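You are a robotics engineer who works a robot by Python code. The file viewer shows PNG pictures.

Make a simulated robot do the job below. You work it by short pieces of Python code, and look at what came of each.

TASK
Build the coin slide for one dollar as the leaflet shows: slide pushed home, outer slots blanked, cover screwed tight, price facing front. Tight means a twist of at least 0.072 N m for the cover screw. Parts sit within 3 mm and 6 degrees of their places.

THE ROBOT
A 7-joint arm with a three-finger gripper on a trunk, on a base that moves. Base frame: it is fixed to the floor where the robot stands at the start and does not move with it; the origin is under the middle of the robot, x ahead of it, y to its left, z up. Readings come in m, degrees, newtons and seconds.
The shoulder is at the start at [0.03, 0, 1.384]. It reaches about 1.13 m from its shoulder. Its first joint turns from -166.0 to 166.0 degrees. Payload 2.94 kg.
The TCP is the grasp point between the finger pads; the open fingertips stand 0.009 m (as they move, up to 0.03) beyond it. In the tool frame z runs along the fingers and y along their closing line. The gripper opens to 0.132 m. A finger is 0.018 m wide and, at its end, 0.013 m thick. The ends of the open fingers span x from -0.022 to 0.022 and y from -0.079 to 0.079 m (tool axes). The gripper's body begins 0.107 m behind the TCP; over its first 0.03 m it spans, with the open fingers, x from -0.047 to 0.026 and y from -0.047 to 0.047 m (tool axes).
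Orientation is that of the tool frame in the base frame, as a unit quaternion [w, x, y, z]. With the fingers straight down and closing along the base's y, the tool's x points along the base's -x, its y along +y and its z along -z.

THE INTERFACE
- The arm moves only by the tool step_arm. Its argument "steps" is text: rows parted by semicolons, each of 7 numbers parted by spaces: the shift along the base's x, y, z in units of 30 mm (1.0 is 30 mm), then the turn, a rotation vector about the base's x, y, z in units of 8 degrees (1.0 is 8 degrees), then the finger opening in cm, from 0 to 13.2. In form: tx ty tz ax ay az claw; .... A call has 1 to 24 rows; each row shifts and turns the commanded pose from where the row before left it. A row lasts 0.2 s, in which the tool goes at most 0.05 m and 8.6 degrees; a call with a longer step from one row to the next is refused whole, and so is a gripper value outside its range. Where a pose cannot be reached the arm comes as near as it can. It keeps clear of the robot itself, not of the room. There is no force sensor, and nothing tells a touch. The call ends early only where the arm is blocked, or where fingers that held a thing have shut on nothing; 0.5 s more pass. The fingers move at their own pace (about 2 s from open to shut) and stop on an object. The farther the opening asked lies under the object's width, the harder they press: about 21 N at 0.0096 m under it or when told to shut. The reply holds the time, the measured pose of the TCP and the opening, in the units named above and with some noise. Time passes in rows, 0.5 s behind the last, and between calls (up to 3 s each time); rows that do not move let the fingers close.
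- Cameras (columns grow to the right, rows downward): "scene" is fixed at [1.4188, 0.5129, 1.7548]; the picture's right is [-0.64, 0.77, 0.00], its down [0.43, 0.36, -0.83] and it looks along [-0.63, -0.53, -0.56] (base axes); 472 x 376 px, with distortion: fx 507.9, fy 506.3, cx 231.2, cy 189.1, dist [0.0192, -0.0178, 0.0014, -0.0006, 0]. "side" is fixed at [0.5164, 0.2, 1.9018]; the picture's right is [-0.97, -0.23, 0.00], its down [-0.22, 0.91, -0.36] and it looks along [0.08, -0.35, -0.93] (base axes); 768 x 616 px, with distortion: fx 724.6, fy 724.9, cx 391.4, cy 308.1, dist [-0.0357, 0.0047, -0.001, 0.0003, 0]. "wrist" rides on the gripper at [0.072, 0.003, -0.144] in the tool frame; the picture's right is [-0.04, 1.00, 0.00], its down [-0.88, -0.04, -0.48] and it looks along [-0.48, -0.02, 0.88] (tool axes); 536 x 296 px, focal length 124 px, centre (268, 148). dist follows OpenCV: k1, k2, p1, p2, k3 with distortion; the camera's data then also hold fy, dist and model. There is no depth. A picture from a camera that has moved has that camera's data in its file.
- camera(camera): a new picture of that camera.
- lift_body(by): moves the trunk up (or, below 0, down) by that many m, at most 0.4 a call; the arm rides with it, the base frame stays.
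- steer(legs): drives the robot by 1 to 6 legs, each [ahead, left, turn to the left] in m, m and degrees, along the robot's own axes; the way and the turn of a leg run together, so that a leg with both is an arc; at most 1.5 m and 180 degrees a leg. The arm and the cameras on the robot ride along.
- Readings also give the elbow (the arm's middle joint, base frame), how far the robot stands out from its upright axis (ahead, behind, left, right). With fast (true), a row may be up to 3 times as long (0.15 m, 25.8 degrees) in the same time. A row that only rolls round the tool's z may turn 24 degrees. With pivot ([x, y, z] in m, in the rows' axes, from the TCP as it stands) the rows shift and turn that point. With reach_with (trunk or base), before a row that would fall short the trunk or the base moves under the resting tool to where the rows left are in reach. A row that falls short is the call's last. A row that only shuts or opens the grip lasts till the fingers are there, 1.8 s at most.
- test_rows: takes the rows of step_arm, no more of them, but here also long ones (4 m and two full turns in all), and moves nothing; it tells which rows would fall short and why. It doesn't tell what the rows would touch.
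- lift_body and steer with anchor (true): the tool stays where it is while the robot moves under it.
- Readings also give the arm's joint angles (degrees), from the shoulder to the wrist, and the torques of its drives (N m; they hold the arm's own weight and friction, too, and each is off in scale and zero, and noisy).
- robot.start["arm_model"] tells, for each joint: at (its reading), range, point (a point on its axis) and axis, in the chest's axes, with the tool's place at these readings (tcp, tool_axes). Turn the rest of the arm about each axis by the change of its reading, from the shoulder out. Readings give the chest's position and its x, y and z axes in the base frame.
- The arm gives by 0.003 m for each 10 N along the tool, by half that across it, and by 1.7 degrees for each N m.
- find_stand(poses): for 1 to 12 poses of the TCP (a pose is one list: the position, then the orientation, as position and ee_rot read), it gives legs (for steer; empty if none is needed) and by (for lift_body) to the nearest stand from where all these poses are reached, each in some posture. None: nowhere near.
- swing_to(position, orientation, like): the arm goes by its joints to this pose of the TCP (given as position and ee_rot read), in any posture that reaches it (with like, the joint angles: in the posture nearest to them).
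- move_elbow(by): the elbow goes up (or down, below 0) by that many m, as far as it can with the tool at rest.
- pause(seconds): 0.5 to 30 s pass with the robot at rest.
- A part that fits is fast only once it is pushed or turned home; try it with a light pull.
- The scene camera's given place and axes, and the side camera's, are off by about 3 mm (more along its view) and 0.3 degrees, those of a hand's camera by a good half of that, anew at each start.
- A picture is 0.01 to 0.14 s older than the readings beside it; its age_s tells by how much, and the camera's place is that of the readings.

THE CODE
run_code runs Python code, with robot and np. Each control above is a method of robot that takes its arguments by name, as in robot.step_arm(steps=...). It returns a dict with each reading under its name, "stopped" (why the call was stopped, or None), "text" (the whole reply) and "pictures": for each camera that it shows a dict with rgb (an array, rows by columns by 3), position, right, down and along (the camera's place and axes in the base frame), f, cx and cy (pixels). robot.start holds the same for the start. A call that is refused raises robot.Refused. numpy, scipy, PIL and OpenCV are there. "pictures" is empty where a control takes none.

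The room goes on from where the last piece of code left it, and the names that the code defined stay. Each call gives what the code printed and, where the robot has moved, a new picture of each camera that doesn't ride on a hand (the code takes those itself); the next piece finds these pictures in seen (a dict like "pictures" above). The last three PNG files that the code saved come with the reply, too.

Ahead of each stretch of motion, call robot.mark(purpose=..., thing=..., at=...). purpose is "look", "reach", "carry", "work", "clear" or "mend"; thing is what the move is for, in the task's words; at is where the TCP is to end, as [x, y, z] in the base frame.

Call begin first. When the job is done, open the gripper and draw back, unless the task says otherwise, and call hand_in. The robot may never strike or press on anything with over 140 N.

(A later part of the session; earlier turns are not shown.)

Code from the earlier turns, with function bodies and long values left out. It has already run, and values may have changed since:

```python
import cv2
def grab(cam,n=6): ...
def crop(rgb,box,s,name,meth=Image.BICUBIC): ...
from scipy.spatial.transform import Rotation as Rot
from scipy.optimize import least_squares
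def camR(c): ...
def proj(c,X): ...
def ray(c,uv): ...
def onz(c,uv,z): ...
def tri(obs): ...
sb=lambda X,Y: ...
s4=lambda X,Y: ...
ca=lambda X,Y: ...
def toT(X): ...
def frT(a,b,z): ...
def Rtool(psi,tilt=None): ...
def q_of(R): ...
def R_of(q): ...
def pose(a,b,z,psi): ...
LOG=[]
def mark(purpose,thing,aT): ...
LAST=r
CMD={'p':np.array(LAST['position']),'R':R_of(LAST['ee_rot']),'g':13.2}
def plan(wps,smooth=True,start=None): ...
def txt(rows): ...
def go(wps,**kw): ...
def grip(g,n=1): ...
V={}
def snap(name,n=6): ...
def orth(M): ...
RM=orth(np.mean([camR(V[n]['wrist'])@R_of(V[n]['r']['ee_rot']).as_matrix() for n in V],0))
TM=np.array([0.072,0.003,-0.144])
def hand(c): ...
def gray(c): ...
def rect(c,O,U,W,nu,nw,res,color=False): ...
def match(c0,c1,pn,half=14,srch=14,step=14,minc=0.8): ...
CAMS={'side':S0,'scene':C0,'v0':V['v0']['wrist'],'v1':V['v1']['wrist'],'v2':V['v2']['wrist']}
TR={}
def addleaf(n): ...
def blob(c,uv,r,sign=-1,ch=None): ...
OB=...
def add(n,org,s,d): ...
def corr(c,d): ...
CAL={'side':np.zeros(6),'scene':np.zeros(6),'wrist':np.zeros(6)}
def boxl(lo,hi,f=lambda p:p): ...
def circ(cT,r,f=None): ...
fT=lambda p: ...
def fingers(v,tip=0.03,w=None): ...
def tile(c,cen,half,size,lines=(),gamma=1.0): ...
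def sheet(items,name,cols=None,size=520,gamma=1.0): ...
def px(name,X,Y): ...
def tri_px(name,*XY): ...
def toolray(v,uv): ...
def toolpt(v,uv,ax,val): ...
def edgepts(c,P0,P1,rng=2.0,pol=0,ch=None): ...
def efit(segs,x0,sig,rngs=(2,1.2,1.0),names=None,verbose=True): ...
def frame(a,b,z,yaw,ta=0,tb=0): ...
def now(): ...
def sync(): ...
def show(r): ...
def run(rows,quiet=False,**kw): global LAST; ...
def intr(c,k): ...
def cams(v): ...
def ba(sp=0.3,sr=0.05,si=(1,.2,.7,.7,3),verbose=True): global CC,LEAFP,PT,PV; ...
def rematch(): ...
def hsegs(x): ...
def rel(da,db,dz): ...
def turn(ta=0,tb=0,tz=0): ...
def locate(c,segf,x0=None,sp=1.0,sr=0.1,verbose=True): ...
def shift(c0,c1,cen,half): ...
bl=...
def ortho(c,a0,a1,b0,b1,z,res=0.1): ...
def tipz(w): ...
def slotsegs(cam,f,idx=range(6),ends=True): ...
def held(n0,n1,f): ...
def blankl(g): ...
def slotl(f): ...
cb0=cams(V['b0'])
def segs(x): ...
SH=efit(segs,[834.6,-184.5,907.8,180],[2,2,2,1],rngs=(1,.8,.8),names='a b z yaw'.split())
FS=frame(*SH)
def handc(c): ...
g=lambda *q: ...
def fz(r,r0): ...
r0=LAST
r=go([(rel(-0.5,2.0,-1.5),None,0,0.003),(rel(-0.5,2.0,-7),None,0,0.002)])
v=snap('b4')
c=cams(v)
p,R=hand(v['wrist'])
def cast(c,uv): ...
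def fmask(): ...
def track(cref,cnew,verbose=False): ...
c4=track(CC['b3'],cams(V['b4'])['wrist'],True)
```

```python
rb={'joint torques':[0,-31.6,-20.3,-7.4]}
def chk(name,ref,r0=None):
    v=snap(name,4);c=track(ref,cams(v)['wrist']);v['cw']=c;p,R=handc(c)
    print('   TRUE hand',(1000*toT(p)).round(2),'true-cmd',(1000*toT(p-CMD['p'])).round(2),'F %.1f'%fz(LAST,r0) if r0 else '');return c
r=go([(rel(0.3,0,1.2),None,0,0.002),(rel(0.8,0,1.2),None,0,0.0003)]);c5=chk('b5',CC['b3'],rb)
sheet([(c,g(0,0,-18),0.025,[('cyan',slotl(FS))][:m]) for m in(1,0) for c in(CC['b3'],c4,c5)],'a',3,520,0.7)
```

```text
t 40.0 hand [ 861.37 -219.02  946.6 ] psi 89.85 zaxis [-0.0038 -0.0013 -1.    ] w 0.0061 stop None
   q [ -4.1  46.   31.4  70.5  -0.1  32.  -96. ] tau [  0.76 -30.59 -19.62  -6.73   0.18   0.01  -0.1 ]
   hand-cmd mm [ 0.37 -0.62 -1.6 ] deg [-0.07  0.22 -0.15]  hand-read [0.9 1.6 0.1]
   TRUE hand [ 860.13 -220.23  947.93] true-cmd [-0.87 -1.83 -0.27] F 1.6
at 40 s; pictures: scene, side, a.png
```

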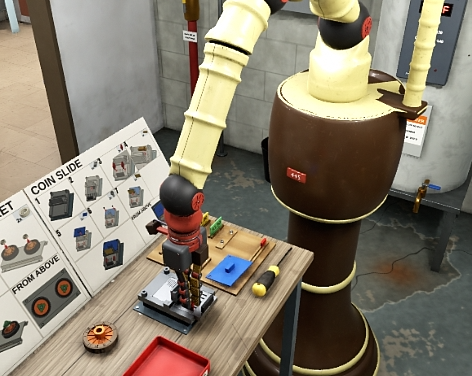

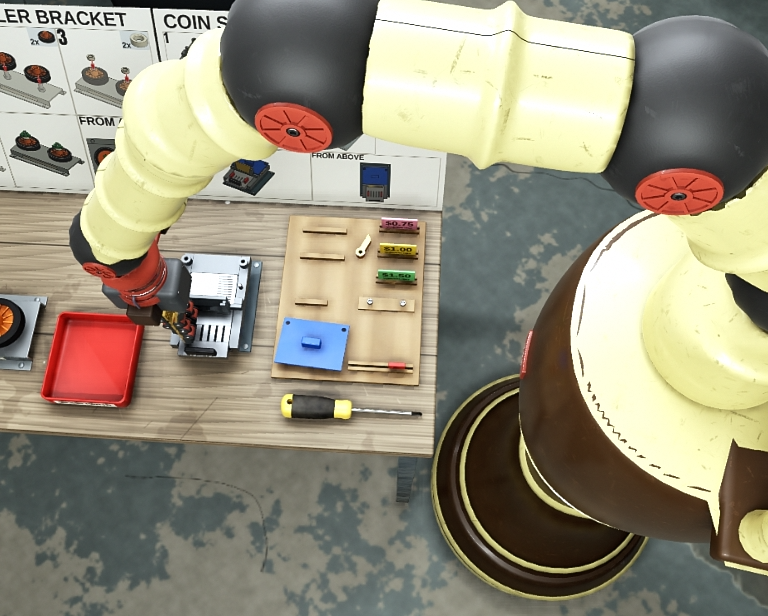

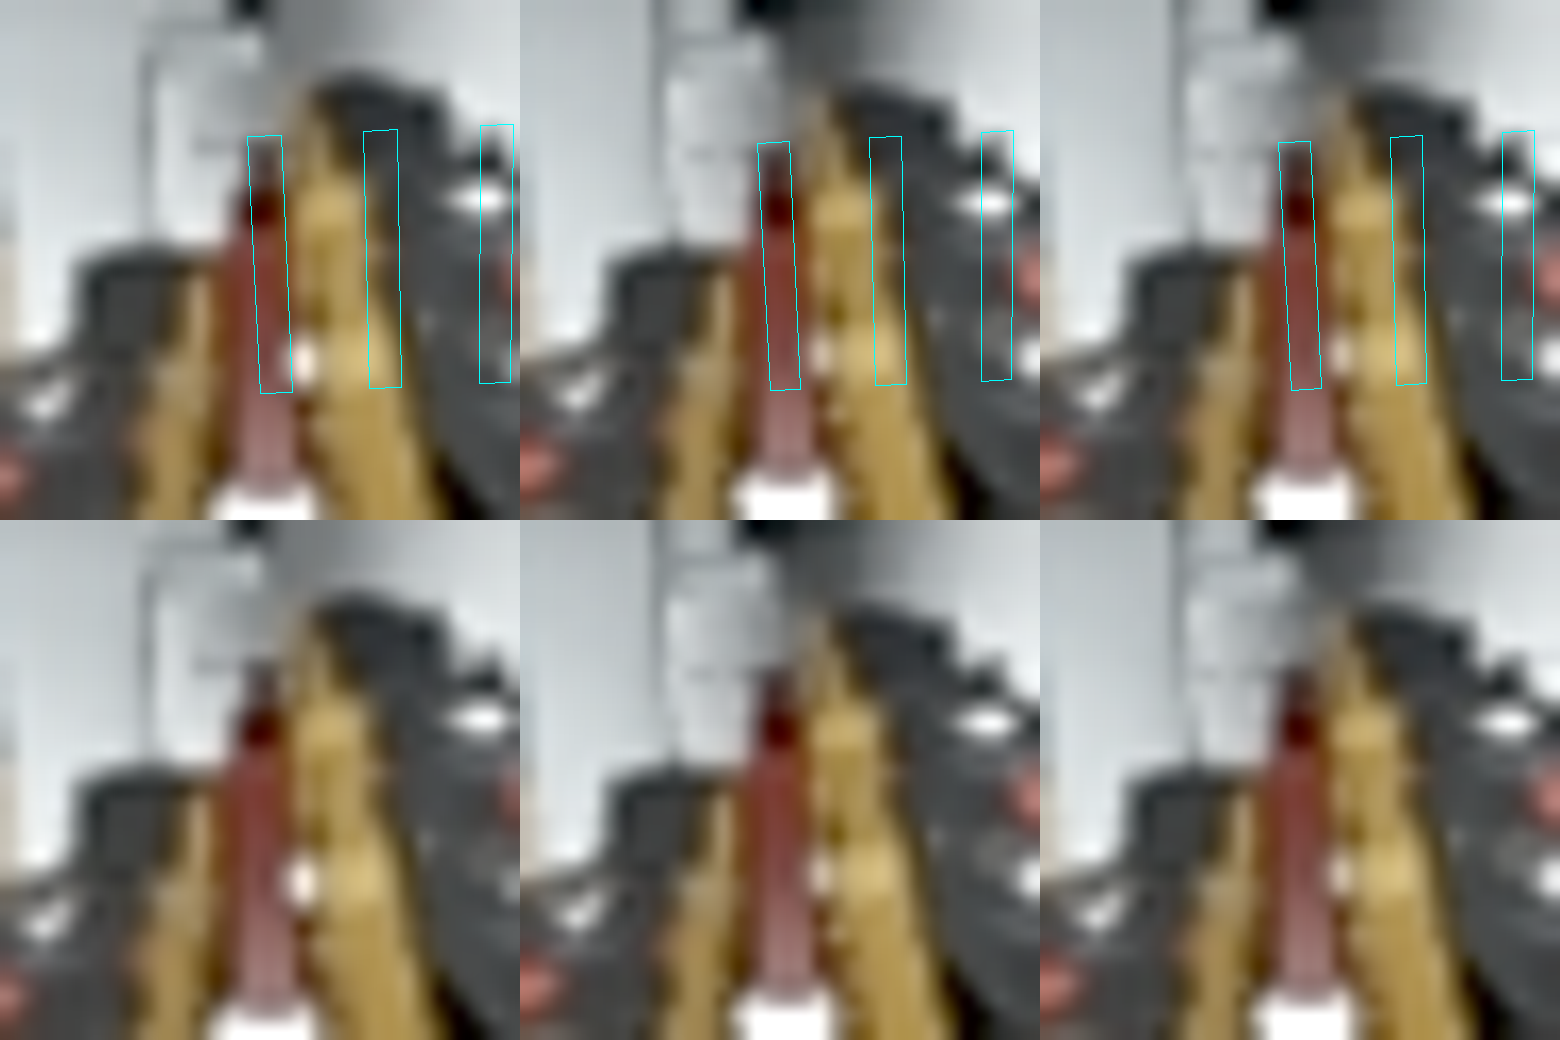

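```python
r=go([(rel(0.8,0,0),None,0,0.0003)]);c6_=chk('b6',CC['b3'],rb)
sheet([(c,g(0,0,-18),0.025,[('cyan',slotl(FS))][:m]) for m in(1,0) for c in(c5,c6_,cams(V['b6'])['scene'])],'a',3,520,0.7)
```

```text
t 40.9 hand [ 861.49 -219.05  946.66] psi 89.83 zaxis [-0.0054 -0.0017 -1.    ] w 0.0061 stop None
   q [ -4.2  46.1  31.4  70.4  -0.1  32.1 -95.9] tau [  0.52 -30.21 -19.52  -7.55   0.17  -0.03   0.06]
   hand-cmd mm [-0.31 -0.65 -1.54] deg [-0.1   0.31 -0.17]  hand-read [0.9 1.6 0.2]
   TRUE hand [ 860.16 -220.24  947.94] true-cmd [-1.64 -1.84 -0.26] F 1.7
at 41 s; pictures: scene, side, a.png
```

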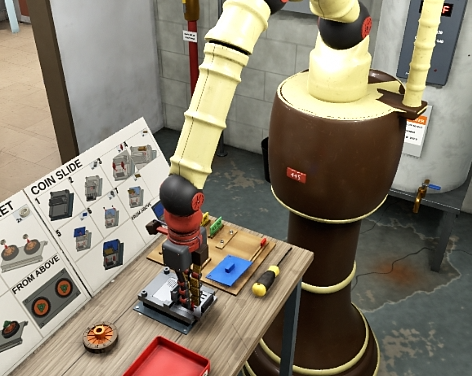

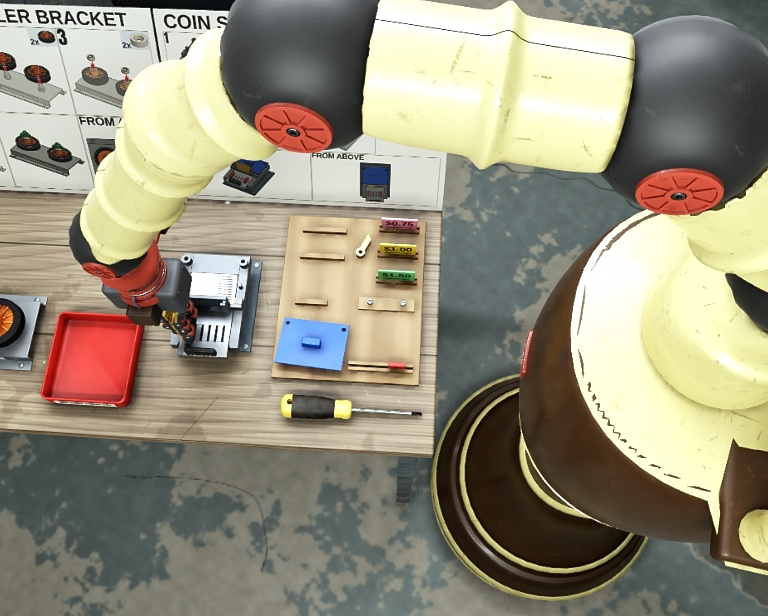

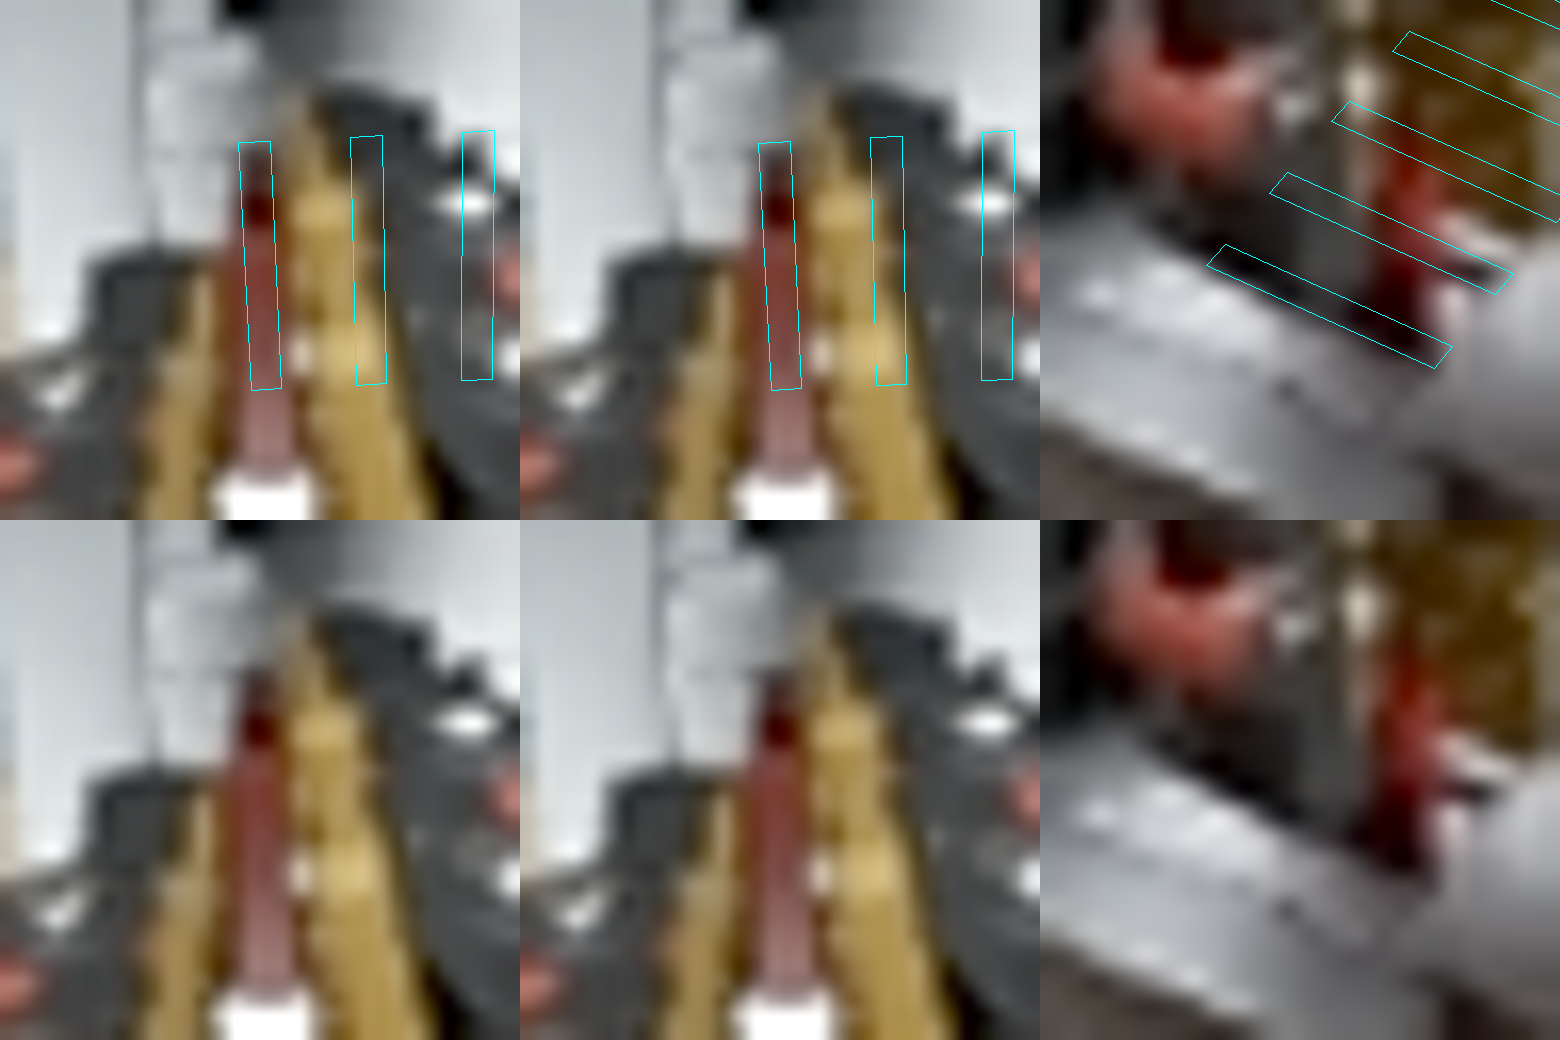

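```python
r=go([(rel(0.9,0,-0.2),None,0,0.0004)]);c7_=chk('b7',CC['b3'],rb)
for n,c in(('b3',CC['b3']),('b4',c4),('b5',c5),('b6',c6_),('b7',c7_)):
    p,R=handc(c);print(n,(1000*toT(p+R@[0,0,0.039])).round(2),toT(R[:,2]))
sheet([(c,g(0,0,-18),0.025,[('cyan',slotl(FS))][:m]) for m in(1,0) for c in(c6_,c7_,cams(V['b7'])['scene'])],'a',3,520,0.7)
```

```text
t 41.9 hand [ 862.16 -220.59  947.16] psi 89.80 zaxis [-0.0012 -0.0018 -1.    ] w 0.0061 stop None
   q [ -4.1  46.2  31.3  70.2   0.   32.1 -96. ] tau [ -0.07 -32.35 -20.68  -7.37   0.17   0.08  -0.03]
   hand-cmd mm [-0.54 -2.19 -0.84] deg [-0.1   0.07 -0.2 ]  hand-read [-1.  -0.7  1.3]
   TRUE hand [ 861.04 -220.43  946.88] true-cmd [-1.66 -2.03 -1.12] F -0.9
b3 [ 860.86 -222.15  913.9 ] [-0.002  -0.0015 -1.    ]
b4 [ 859.9  -220.33  908.86] [-0.0002 -0.004  -1.    ]
b5 [ 859.99 -220.32  908.93] [-0.0035 -0.0024 -1.    ]
b6 [ 859.99 -220.35  908.94] [-0.0043 -0.003  -1.    ]
b7 [ 860.84 -220.53  907.88] [-0.0051 -0.0026 -1.    ]
at 42 s; pictures: scene, side, a.png
```

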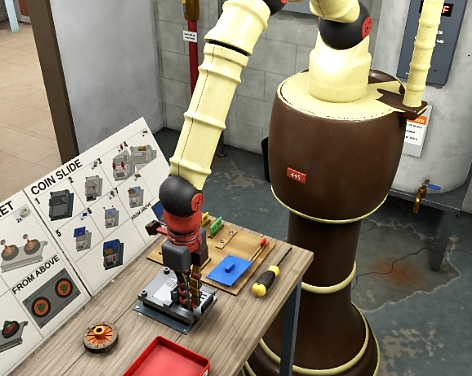

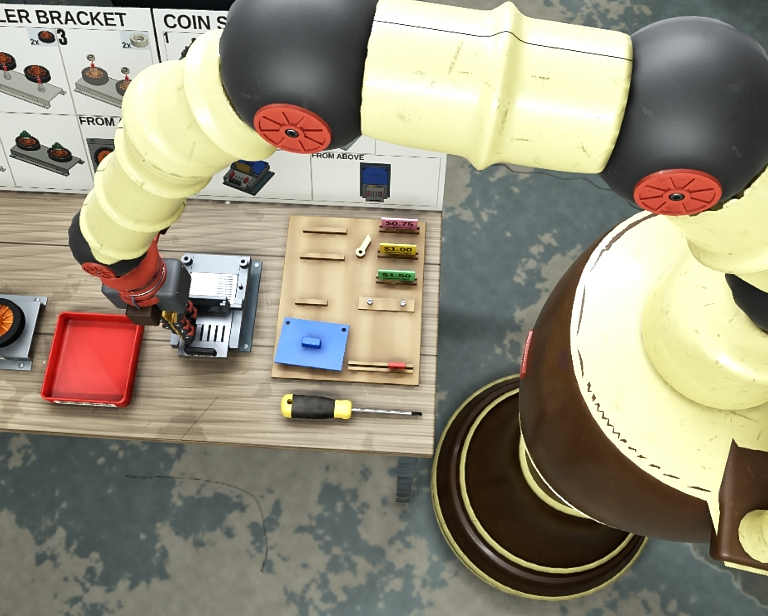

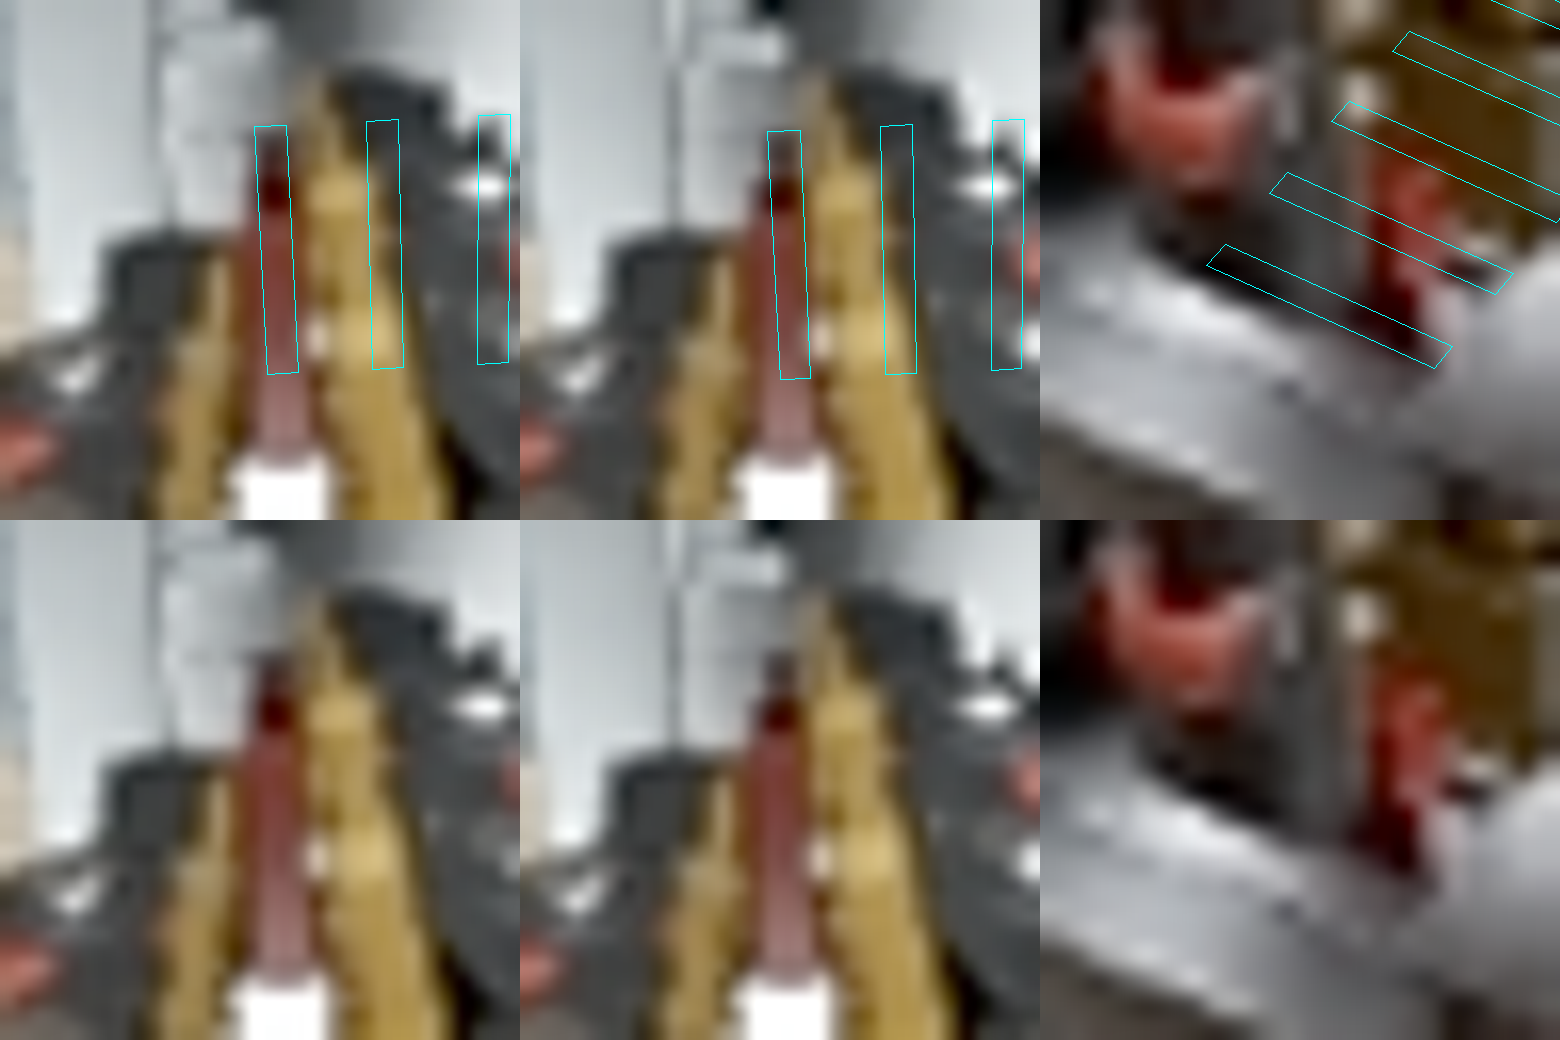

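```python
mark('work','blank',rel(-1.4,0,-8.5))
r=go([(rel(-0.3,0,-2),None,0,0.002),(rel(-1.4,0,-8.5),None,0,0.002)]);c8_=chk('b8',CC['b3'],rb)
sheet([(c,g(0,0,-18),0.025,[('cyan',slotl(FS))][:m]) for m in(1,0) for c in(c7_,c8_,cams(V['b8'])['scene'])],'a',3,520,0.7)
```

```text
t 43.5 hand [ 861.39 -220.9   938.41] psi 89.85 zaxis [-0.0023 -0.0025 -1.    ] w 0.0061 stop None
   q [ -4.1  46.9  31.5  69.9   0.   31.4 -96. ] tau [  0.97 -31.63 -20.38  -6.7    0.12   0.28  -0.09]
   hand-cmd mm [ 0.09 -2.5  -1.09] deg [-0.15  0.13 -0.15]  hand-read [-0.1 -0.8  0.1]
   TRUE hand [ 860.77 -220.06  938.69] true-cmd [-0.53 -1.66 -0.81] F 0.2
at 44 s; pictures: scene, side, a.png
```

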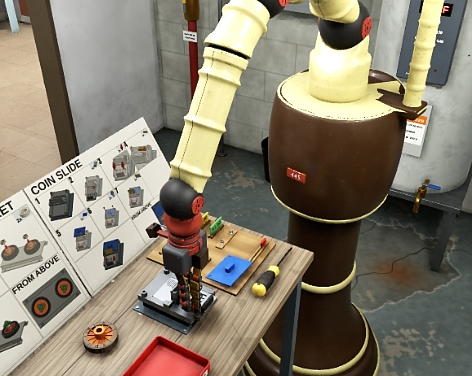

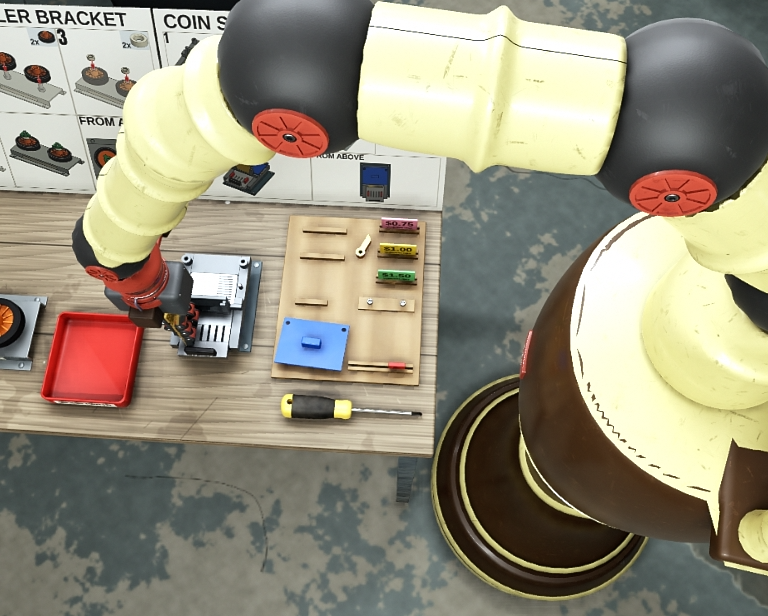

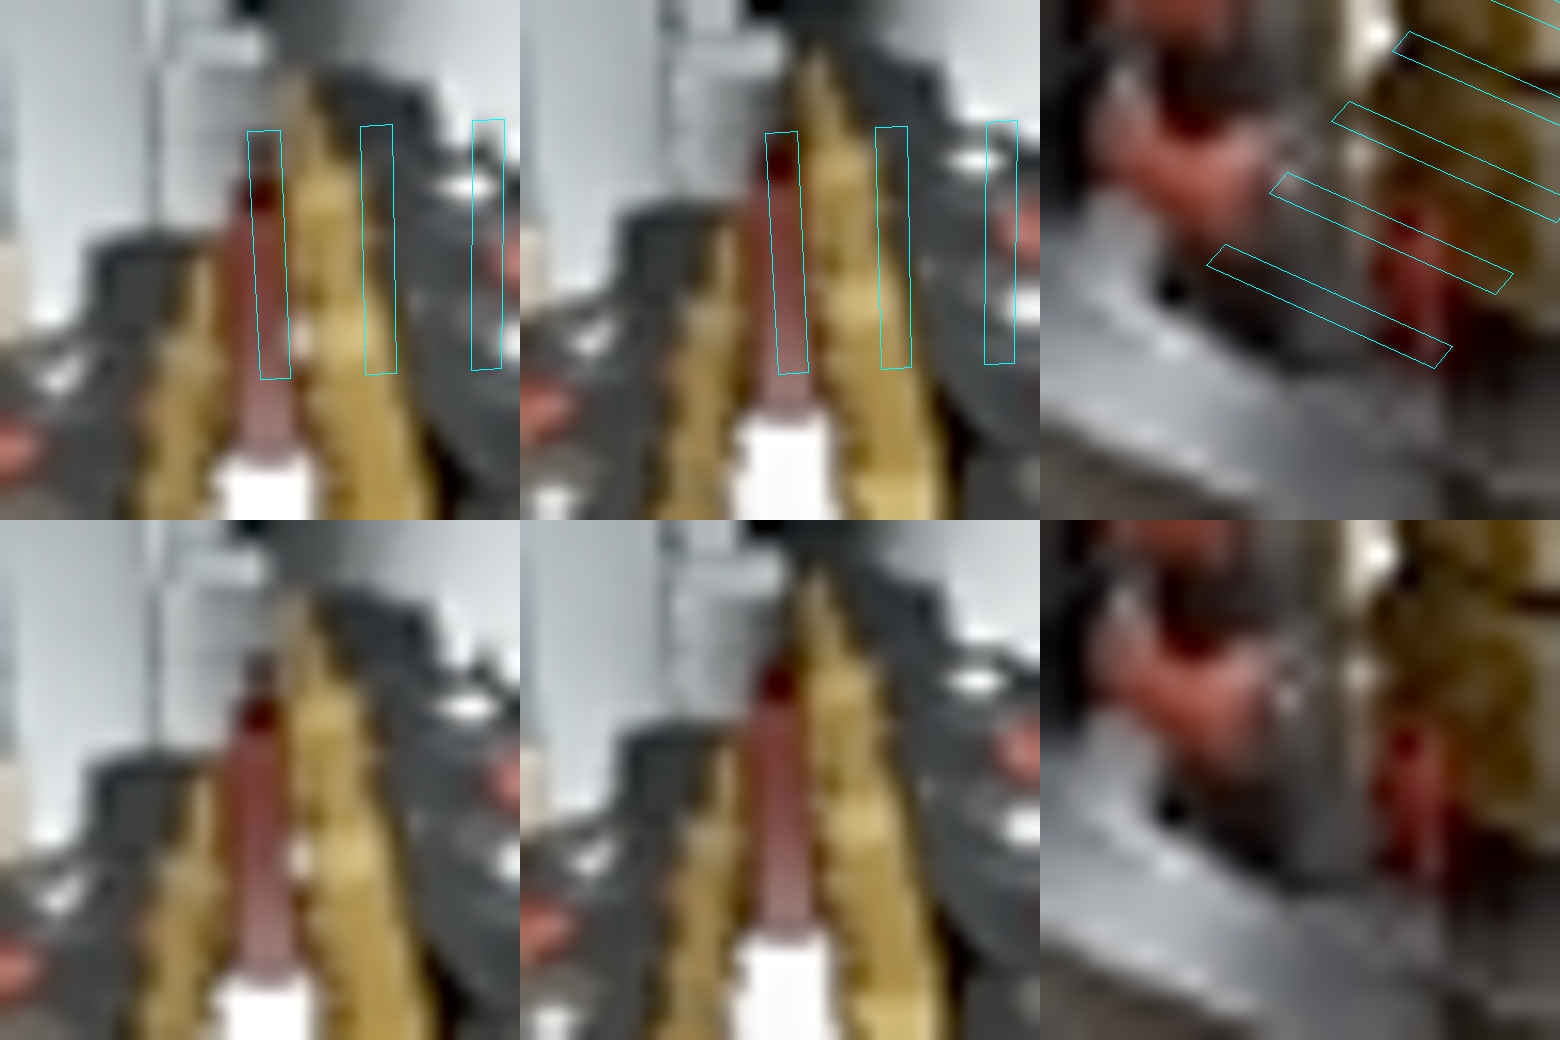

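```python
mark('work','blank',rel(0,0,-3))
r=go([(rel(0,0,-3),None,0,0.0015)]);c9_=chk('b9',CC['b3'],rb)
```

```text
t 44.3 hand [ 860.84 -220.02  936.27] psi 89.85 zaxis [-0.005  -0.0016 -1.    ] w 0.0061 stop None
   q [ -4.2  47.4  31.5  69.5  -0.1  31.5 -96. ] tau [  0.73 -30.17 -19.94  -7.48   0.08  -0.06  -0.01]
   hand-cmd mm [-0.46 -1.62 -0.23] deg [-0.09  0.28 -0.15]  hand-read [0.  0.4 0.6]
   TRUE hand [ 860.81 -220.07  935.13] true-cmd [-0.49 -1.67 -1.37] F 1.5
at 44 s; pictures: scene, side
```

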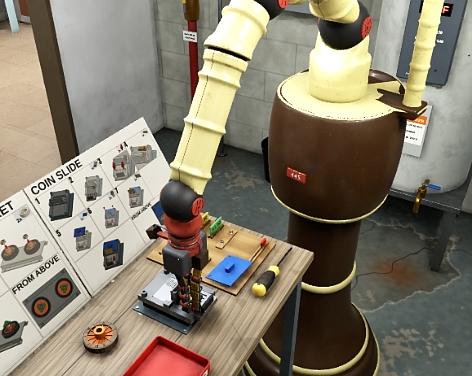

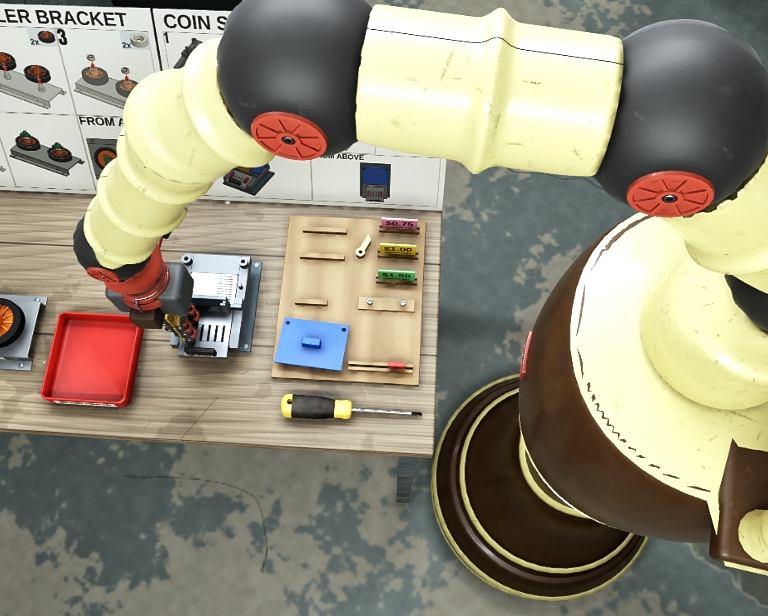

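```python
print(1000*toT(handc(track(c8_,cams(V['b9'])['wrist'],True))[0]))
for n in('b3','b7','b8','b9'):
    im=V[n]['wrist']['rgb'].astype(float);print(n,im[126:150,268:270,1].mean(1).round(0))
def inhand(c,dz=15.5):
    p,R=handc(c);return lambda *q:p+R@np.array([-np.ravel(q)[0],np.ravel(q)[1],dz-np.ravel(q)[2]])/1000
g9=inhand(c9_)
sheet([(c,g9(0,0,-8),0.03,[('lime',blankl(g9)),('cyan',slotl(FS))][:m]) for m in(2,0) for c in(c9_,cams(V['b9'])['side'],cams(V['b9'])['scene'])],'a',3,520,0.6)
```

```text
track 191 med 0.12
[ 860.8414 -220.0225  934.9306]
b3 [ 64.  50.  44.  12.   4.  32.  41.  34.  33.  36.  40.  41.  44.  50.  58.  67.  74.  82.  88.  88. 128. 252. 255. 255.]
b7 [ 48.  34.  40.  11.   4.  32.  40.  34.  33.  36.  38.  41.  44.  50.  59.  66.  74.  81.  86.  83. 128. 252. 255. 255.]
b8 [ 34.  23.  12.   0.   4.  30.  38.  32.  33.  36.  36.  41.  45.  50.  58.  64.  72.  79.  84.  78. 124. 246. 252. 252.]
b9 [ 24.  24.  14.   2.   4.  29.  40.  32.  32.  34.  38.  40.  44.  49.  56.  64.  70.  78.  80.  78. 120. 245. 254. 254.]
at 44 s; pictures: a.png
```

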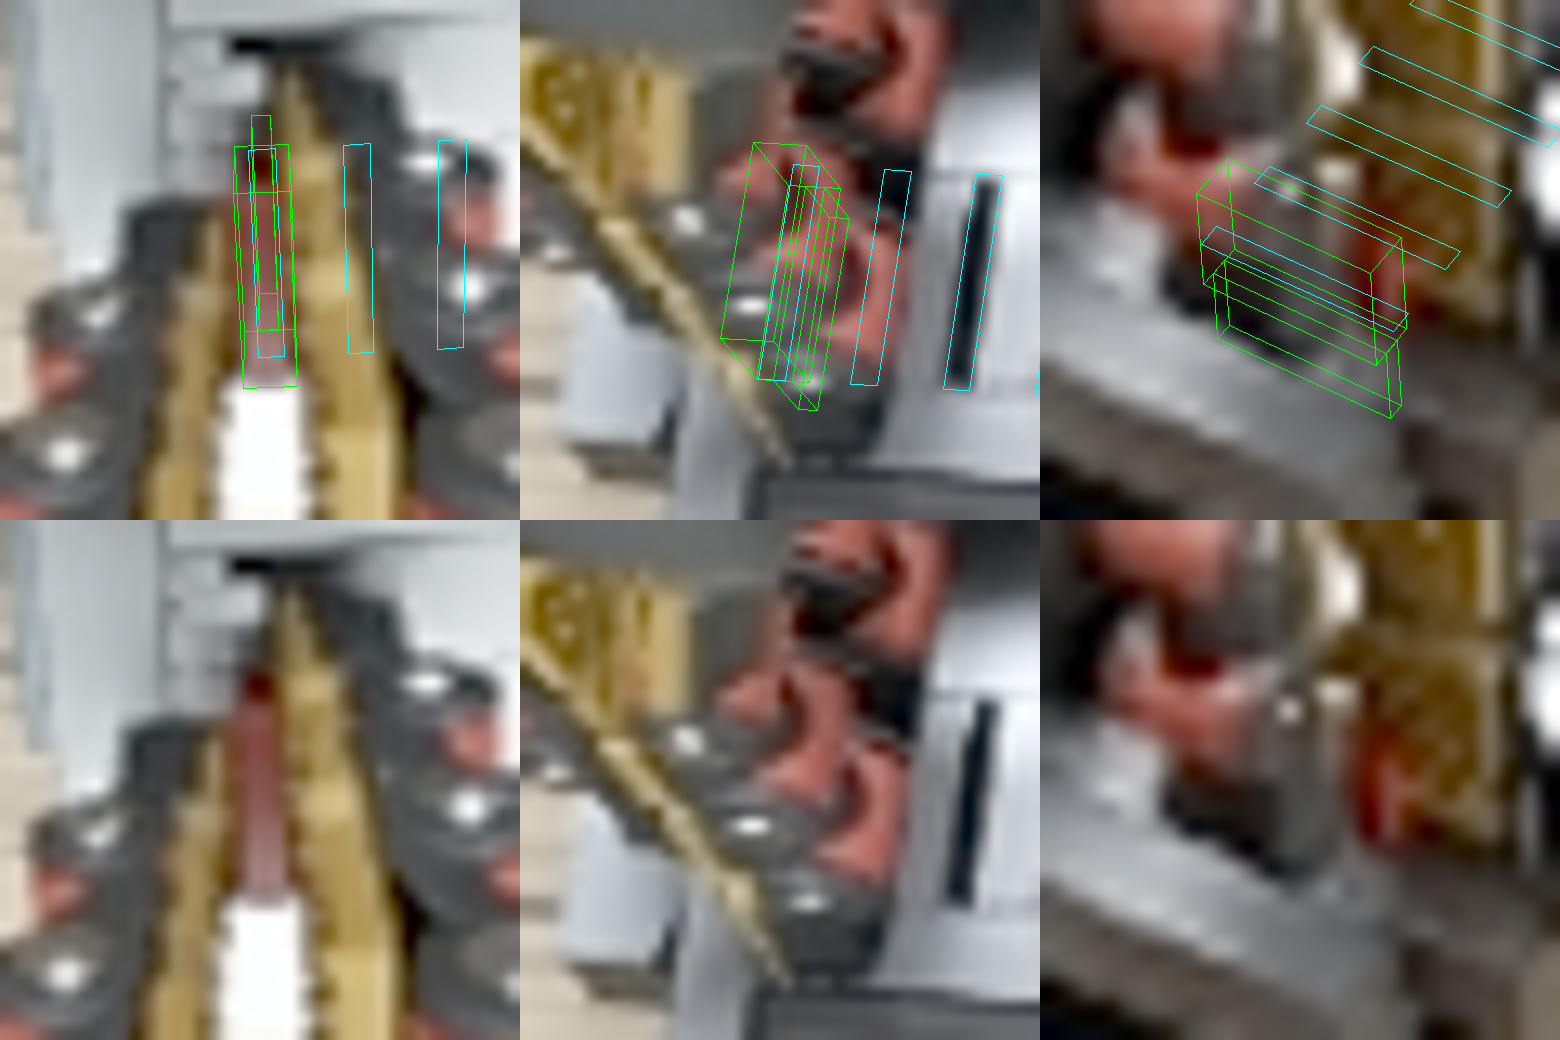

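```python
r=go([(rel(0,0,-2),None,0,0.001)]);c10_=chk('b10',c9_,rb)
```

```text
t 45.1 hand [ 860.99 -220.02  936.17] psi 89.88 zaxis [-0.0036 -0.0016 -1.    ] w 0.0061 stop None
   q [ -4.2  47.5  31.4  69.4  -0.1  31.5 -96. ] tau [  1.06 -27.56 -18.26  -7.45  -0.04  -0.35   0.11]
   hand-cmd mm [-0.31 -1.62  1.67] deg [-0.09  0.21 -0.12]  hand-read [-0.   0.4  0.5]
   TRUE hand [ 861.17 -220.02  935.08] true-cmd [-0.13 -1.62  0.58] F 5.0
at 45 s; pictures: scene, side
```

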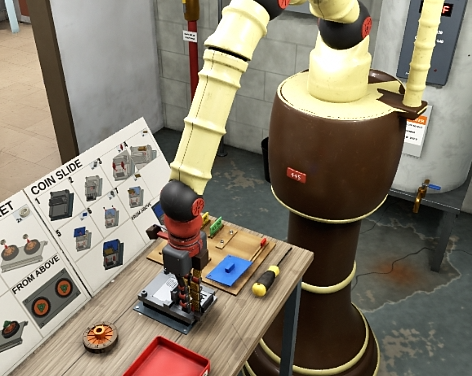

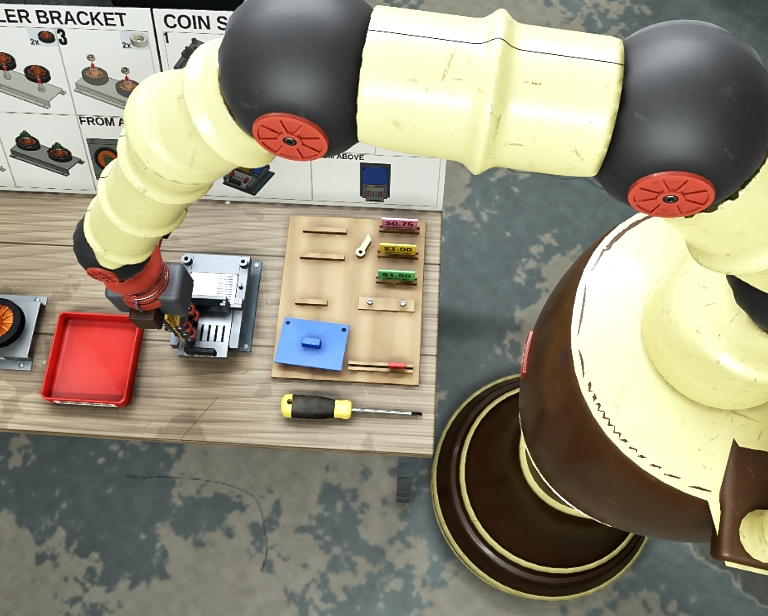

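```python
r=go([(rel(0,0,-2),None,0,0.002)]);c11_=chk('b11',c9_,rb)
r=go([(rel(0,0,5.5),None,0,0.002)]);c12_=chk('b12',c9_,rb)
for n in('b9','b10','b11','b12'):
    im=V[n]['wrist']['rgb'].astype(float);print(n,im[126:150,268:270,1].mean(1).round(0))
```

```text
t 45.5 hand [ 861.12 -220.04  936.18] psi 89.88 zaxis [-0.0041 -0.0015 -1.    ] w 0.0061 stop None
   q [ -4.2  47.7  31.3  69.2   0.   31.7 -96. ] tau [  0.59 -25.89 -17.87  -6.51   0.09  -0.71  -0.04]
   hand-cmd mm [-0.18 -1.64  3.68] deg [-0.09  0.23 -0.12]  hand-read [-0.   0.4  0.6]
   TRUE hand [ 861.2  -220.06  935.02] true-cmd [-0.1  -1.66  2.52] F 7.1
t 46.6 hand [ 861.05 -219.63  937.2 ] psi 89.89 zaxis [-0.0019  0.0001 -1.    ] w 0.0061 stop None
   q [ -4.1  47.2  31.5  69.7   0.1  31.5 -96.1] tau [  1.91 -32.42 -20.37  -7.39   0.12   0.06   0.  ]
   hand-cmd mm [-0.25 -1.23 -0.8 ] deg [ 0.01  0.11 -0.11]  hand-read [-0.1  0.9  1.9]
   TRUE hand [ 861.15 -220.12  935.37] true-cmd [-0.15 -1.72 -2.63] F -0.8
b9 [ 24.  24.  14.   2.   4.  29.  40.  32.  32.  34.  38.  40.  44.  49.  56.  64.  70.  78.  80.  78. 120. 245. 254. 254.]
b10 [ 32.  34.  20.   3.   5.  32.  41.  34.  35.  36.  40.  42.  46.  52.  60.  68.  75.  82.  87.  84. 129. 254. 255. 255.]
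b11 [ 36.  34.  22.   4.   6.  34.  42.  36.  36.  38.  42.  44.  48.  55.  64.  70.  78.  85.  90.  87. 134. 254. 255. 254.]
b12 [ 30.  31.  18.   1.   4.  32.  42.  35.  34.  36.  40.  42.  46.  52.  60.  66.  76.  82.  88.  84. 129. 252. 255. 255.]
at 47 s; pictures: scene, side
```

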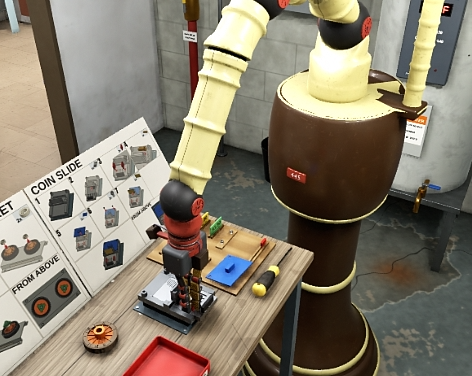

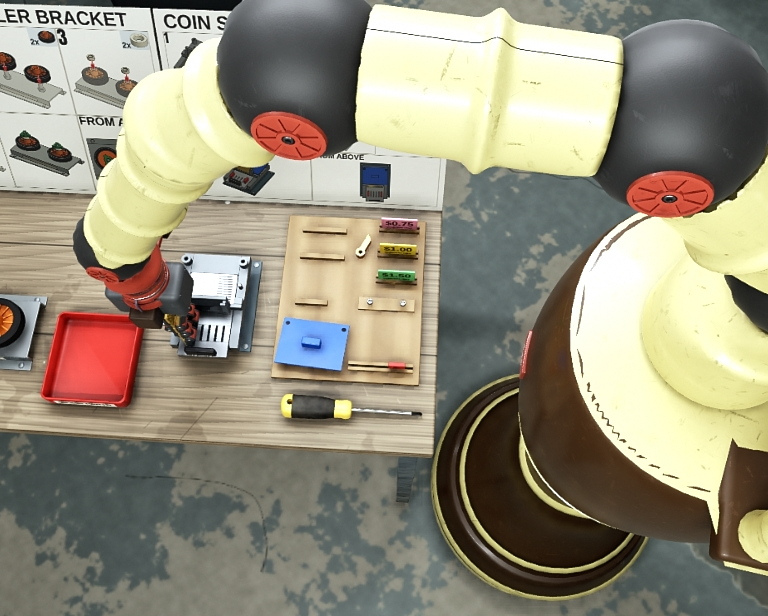

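```python
mark('clear','blank',rel(0,0,25))
grip(1.6)
mark('reach','blank',(0.5543,-0.1924,0.911))
w=[(rel(0,0,24),None,1.6,0.012),((0.80,-0.213,0.965),Rtool(70),2.0,0.03),((0.575,-0.193,0.955),Rtool(3),2.0,0.04),((0.5543,-0.1924,0.928),Rtool(0),2.0,0.015)]
print(robot.test_rows(steps=txt(plan(w)))['text'])
go(w)
v=snap('c0');c=cams(v)
fb1=frame(860.45,-220.1,919.6,90)
def blankl(g): return boxl((-11.5,-3,-10.5),(11.5,3,0),g)+boxl((-10.5,-1.1,-23.5),(10.5,1.1,-10.5),g)
sheet([(c[k],frT(0.5545,-0.192,0.89),0.045,[('lime',bl),('cyan',fingers(v,tipz(0.02)))]) for k in c]+[(c['side'],fb1(0,0,-8),0.04,[('lime',blankl(fb1))]),(c['scene'],fb1(0,0,-8),0.04,[('lime',blankl(fb1))]),(c['scene'],fb1(0,0,-8),0.04,[])],'a',3,520,0.8)
```

```text
t 47.4 hand [ 861.29 -219.39  937.65] psi 89.88 zaxis [-0.0028 -0.0005 -1.    ] w 0.0161 stop None
   q [ -4.2  47.2  31.5  69.6   0.   31.6 -96. ] tau [  0.58 -31.61 -20.72  -6.71   0.14   0.19   0.11]
   hand-cmd mm [-0.01 -0.99 -0.35] deg [-0.03  0.16 -0.12]  hand-read [-0.1  1.   2. ]
every row is in reach
t 51.3 hand [ 552.48 -193.91  926.72] psi 0.08 zaxis [-0.0013 -0.0027 -1.    ] w 0.0199 stop None
   q [ -3.   21.4  53.6 106.9   4.1  -2.  -11.4] tau [  0.42 -19.08 -13.71  -0.66   0.08   0.02   0.02]
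   hand-cmd mm [-1.82 -1.51 -1.28] deg [-0.16  0.07  0.08]  hand-read [-0.7  0.5  1. ]
at 51 s; pictures: scene, side, a.png
```

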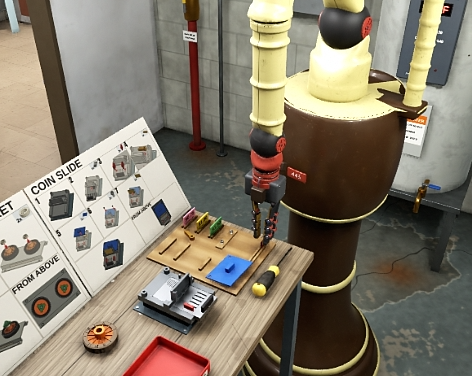

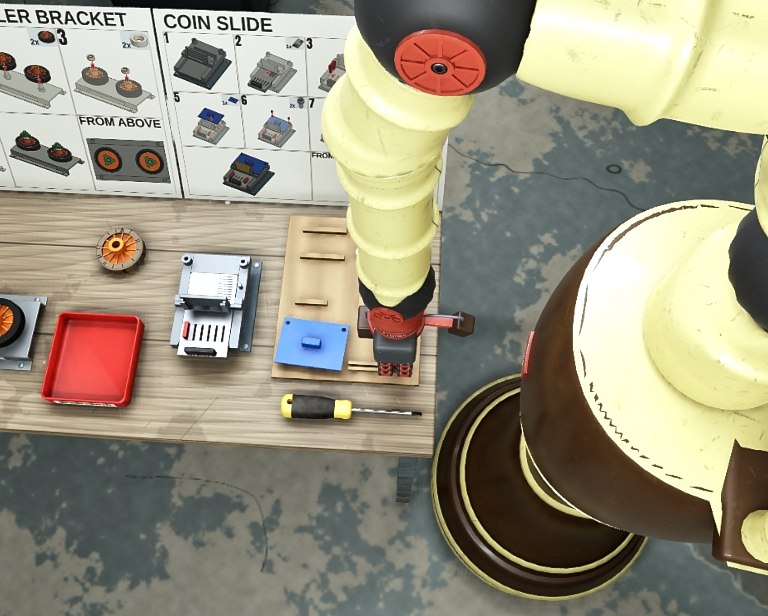

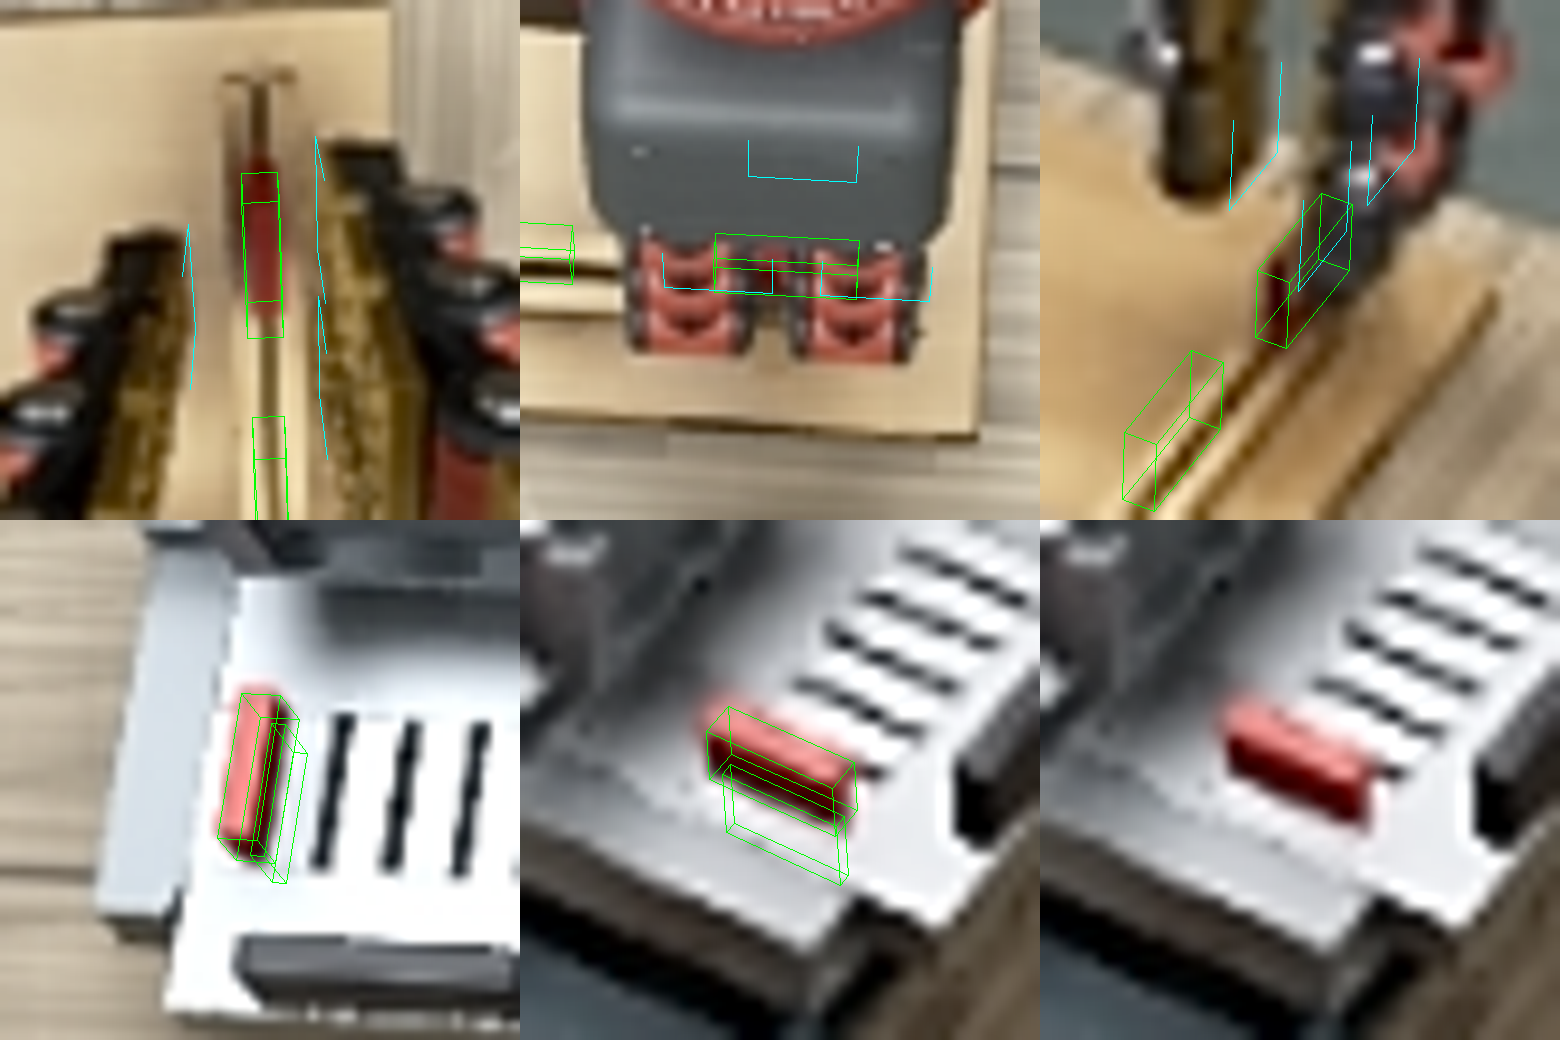

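```python
cc0=track(CC['b0'],cams(V['c0'])['wrist'],True);h0=1000*toT(handc(cc0)[0]);print(h0)
cb2=track(CC['b0'],cams(V['b2'])['wrist'],True);hb=1000*toT(handc(cb2)[0]);print('first grasp',hb)
d=np.array([hb[0]-48.1,hb[1]-0.3,hb[2]+2.0])-h0;print(d)
if abs(d-[-0.7,1,-14.3]).max()<2:
    mark('reach','blank',rel(*d))
    go([(rel(*d),None,2.0,0.006)]);grip(0);cc1=chk('c1',CC['b0'])
    for n in('b2','c1'):
        im=V[n]['wrist']['rgb'].astype(float);print(n,(im[122:152,268:270,0]/(im[122:152,268:270,1]+8)).mean(1).round(1))
    sheet([(cb2,inhand(cb2)(0,0,0),0.03,[('lime',blankl(inhand(cb2)))]),(cc1,inhand(cc1)(0,0,0),0.03,[('lime',blankl(inhand(cc1,17.5)))])],'a',2,600,0.6)
```

```text
track 148 med 0.47
[ 555.2237 -193.7784  928.4245]
track 145 med 0.36
first grasp [ 602.1163 -192.3609  909.8103]
[ -1.2074   1.1175 -16.6142]
at 51 s; pictures: none, as the robot has not moved
```

```python
d=(-0.9,1.0,-15.2)
mark('reach','blank',rel(*d))
go([(rel(*d),None,2.0,0.006)]);grip(0);cc1=chk('c1',cc0)
for n in('b2','c1'):
    im=V[n]['wrist']['rgb'].astype(float);print(n,(im[122:152,268:270,0]/(im[122:152,268:270,1]+8)).mean(1).round(1))
mark('carry','blank',(0.8085,-0.2201,0.937))
go([(rel(0,0,18),None,0,0.008),((0.61,-0.20,0.972),Rtool(22),0,0.03),((0.795,-0.2185,0.972),Rtool(82),0,0.03),((0.8087,-0.2184,0.955),Rtool(90),0,0.01)])
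cc2=chk('c2',CC['b3']);c=cams(V['c2']);c['wrist']=cc2;g2=inhand(cc2,17.5)
sheet([(c[k],g2(0,0,-15),0.03,[('lime',blankl(g2)),('cyan',slotl(FS))][:m]) for m in(2,0) for k in c],'a',3,520,0.7)
```

```text
t 52.8 hand [ 552.08 -191.95  910.51] psi 0.13 zaxis [-0.0013 -0.0014 -1.    ] w 0.0199 stop None
   q [ -3.   27.3  48.6 109.    0.3  -5.1  -7.7] tau [  0.84 -19.06 -12.39  -0.35   0.18   0.13  -0.01]
   hand-cmd mm [-1.32 -0.55 -2.29] deg [-0.08  0.07  0.13]  hand-read [-1.2  2.5 -0.2]
t 53.7 hand [ 552.24 -193.79  912.41] psi -0.37 zaxis [-0.0027 -0.0016 -1.    ] w 0.0063 stop None
   q [ -3.   27.3  48.6 108.9   0.3  -5.   -7.3] tau [  1.57 -19.4  -11.94   0.07   0.29   0.2   -0.08]
   hand-cmd mm [-1.16 -2.39 -0.39] deg [-0.09  0.16 -0.37]  hand-read [-0.2  0.5  1.6]
   TRUE hand [ 552.67 -192.76  911.76] true-cmd [-0.73 -1.36 -1.04] 
b2 [1.3 1.3 1.3 1.3 1.3 1.3 1.4 2.4 3.1 2.9 3.4 3.3 3.  3.1 2.8 3.2 3.  3.3 3.  2.7 2.5 2.3 2.3 2.1 1.3 1.1 1.1 1.2 1.2 1.1]
c1 [1.3 1.2 1.2 1.3 1.3 1.4 1.4 1.8 2.7 2.6 2.7 2.5 2.4 2.3 2.4 2.5 2.4 2.4 2.3 2.2 2.1 2.1 1.9 1.9 1.5 1.3 1.1 1.1 1.1 1.1]
t 57.8 hand [ 809.03 -219.22  954.01] psi 89.87 zaxis [-0.0024  0.0002 -1.    ] w 0.0063 stop None
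   q [ -3.6  42.2  29.6  82.6   0.1  25.3 -96.5] tau [ -0.38 -29.8  -19.66  -6.56   0.21   0.08  -0.06]
   hand-cmd mm [ 0.33 -0.82 -0.99] deg [ 0.01  0.14 -0.13]  hand-read [-0.   1.4  1.3]
   TRUE hand [ 807.35 -220.33  953.96] true-cmd [-1.35 -1.93 -1.04]
at 58 s; pictures: scene, side, a.png
```

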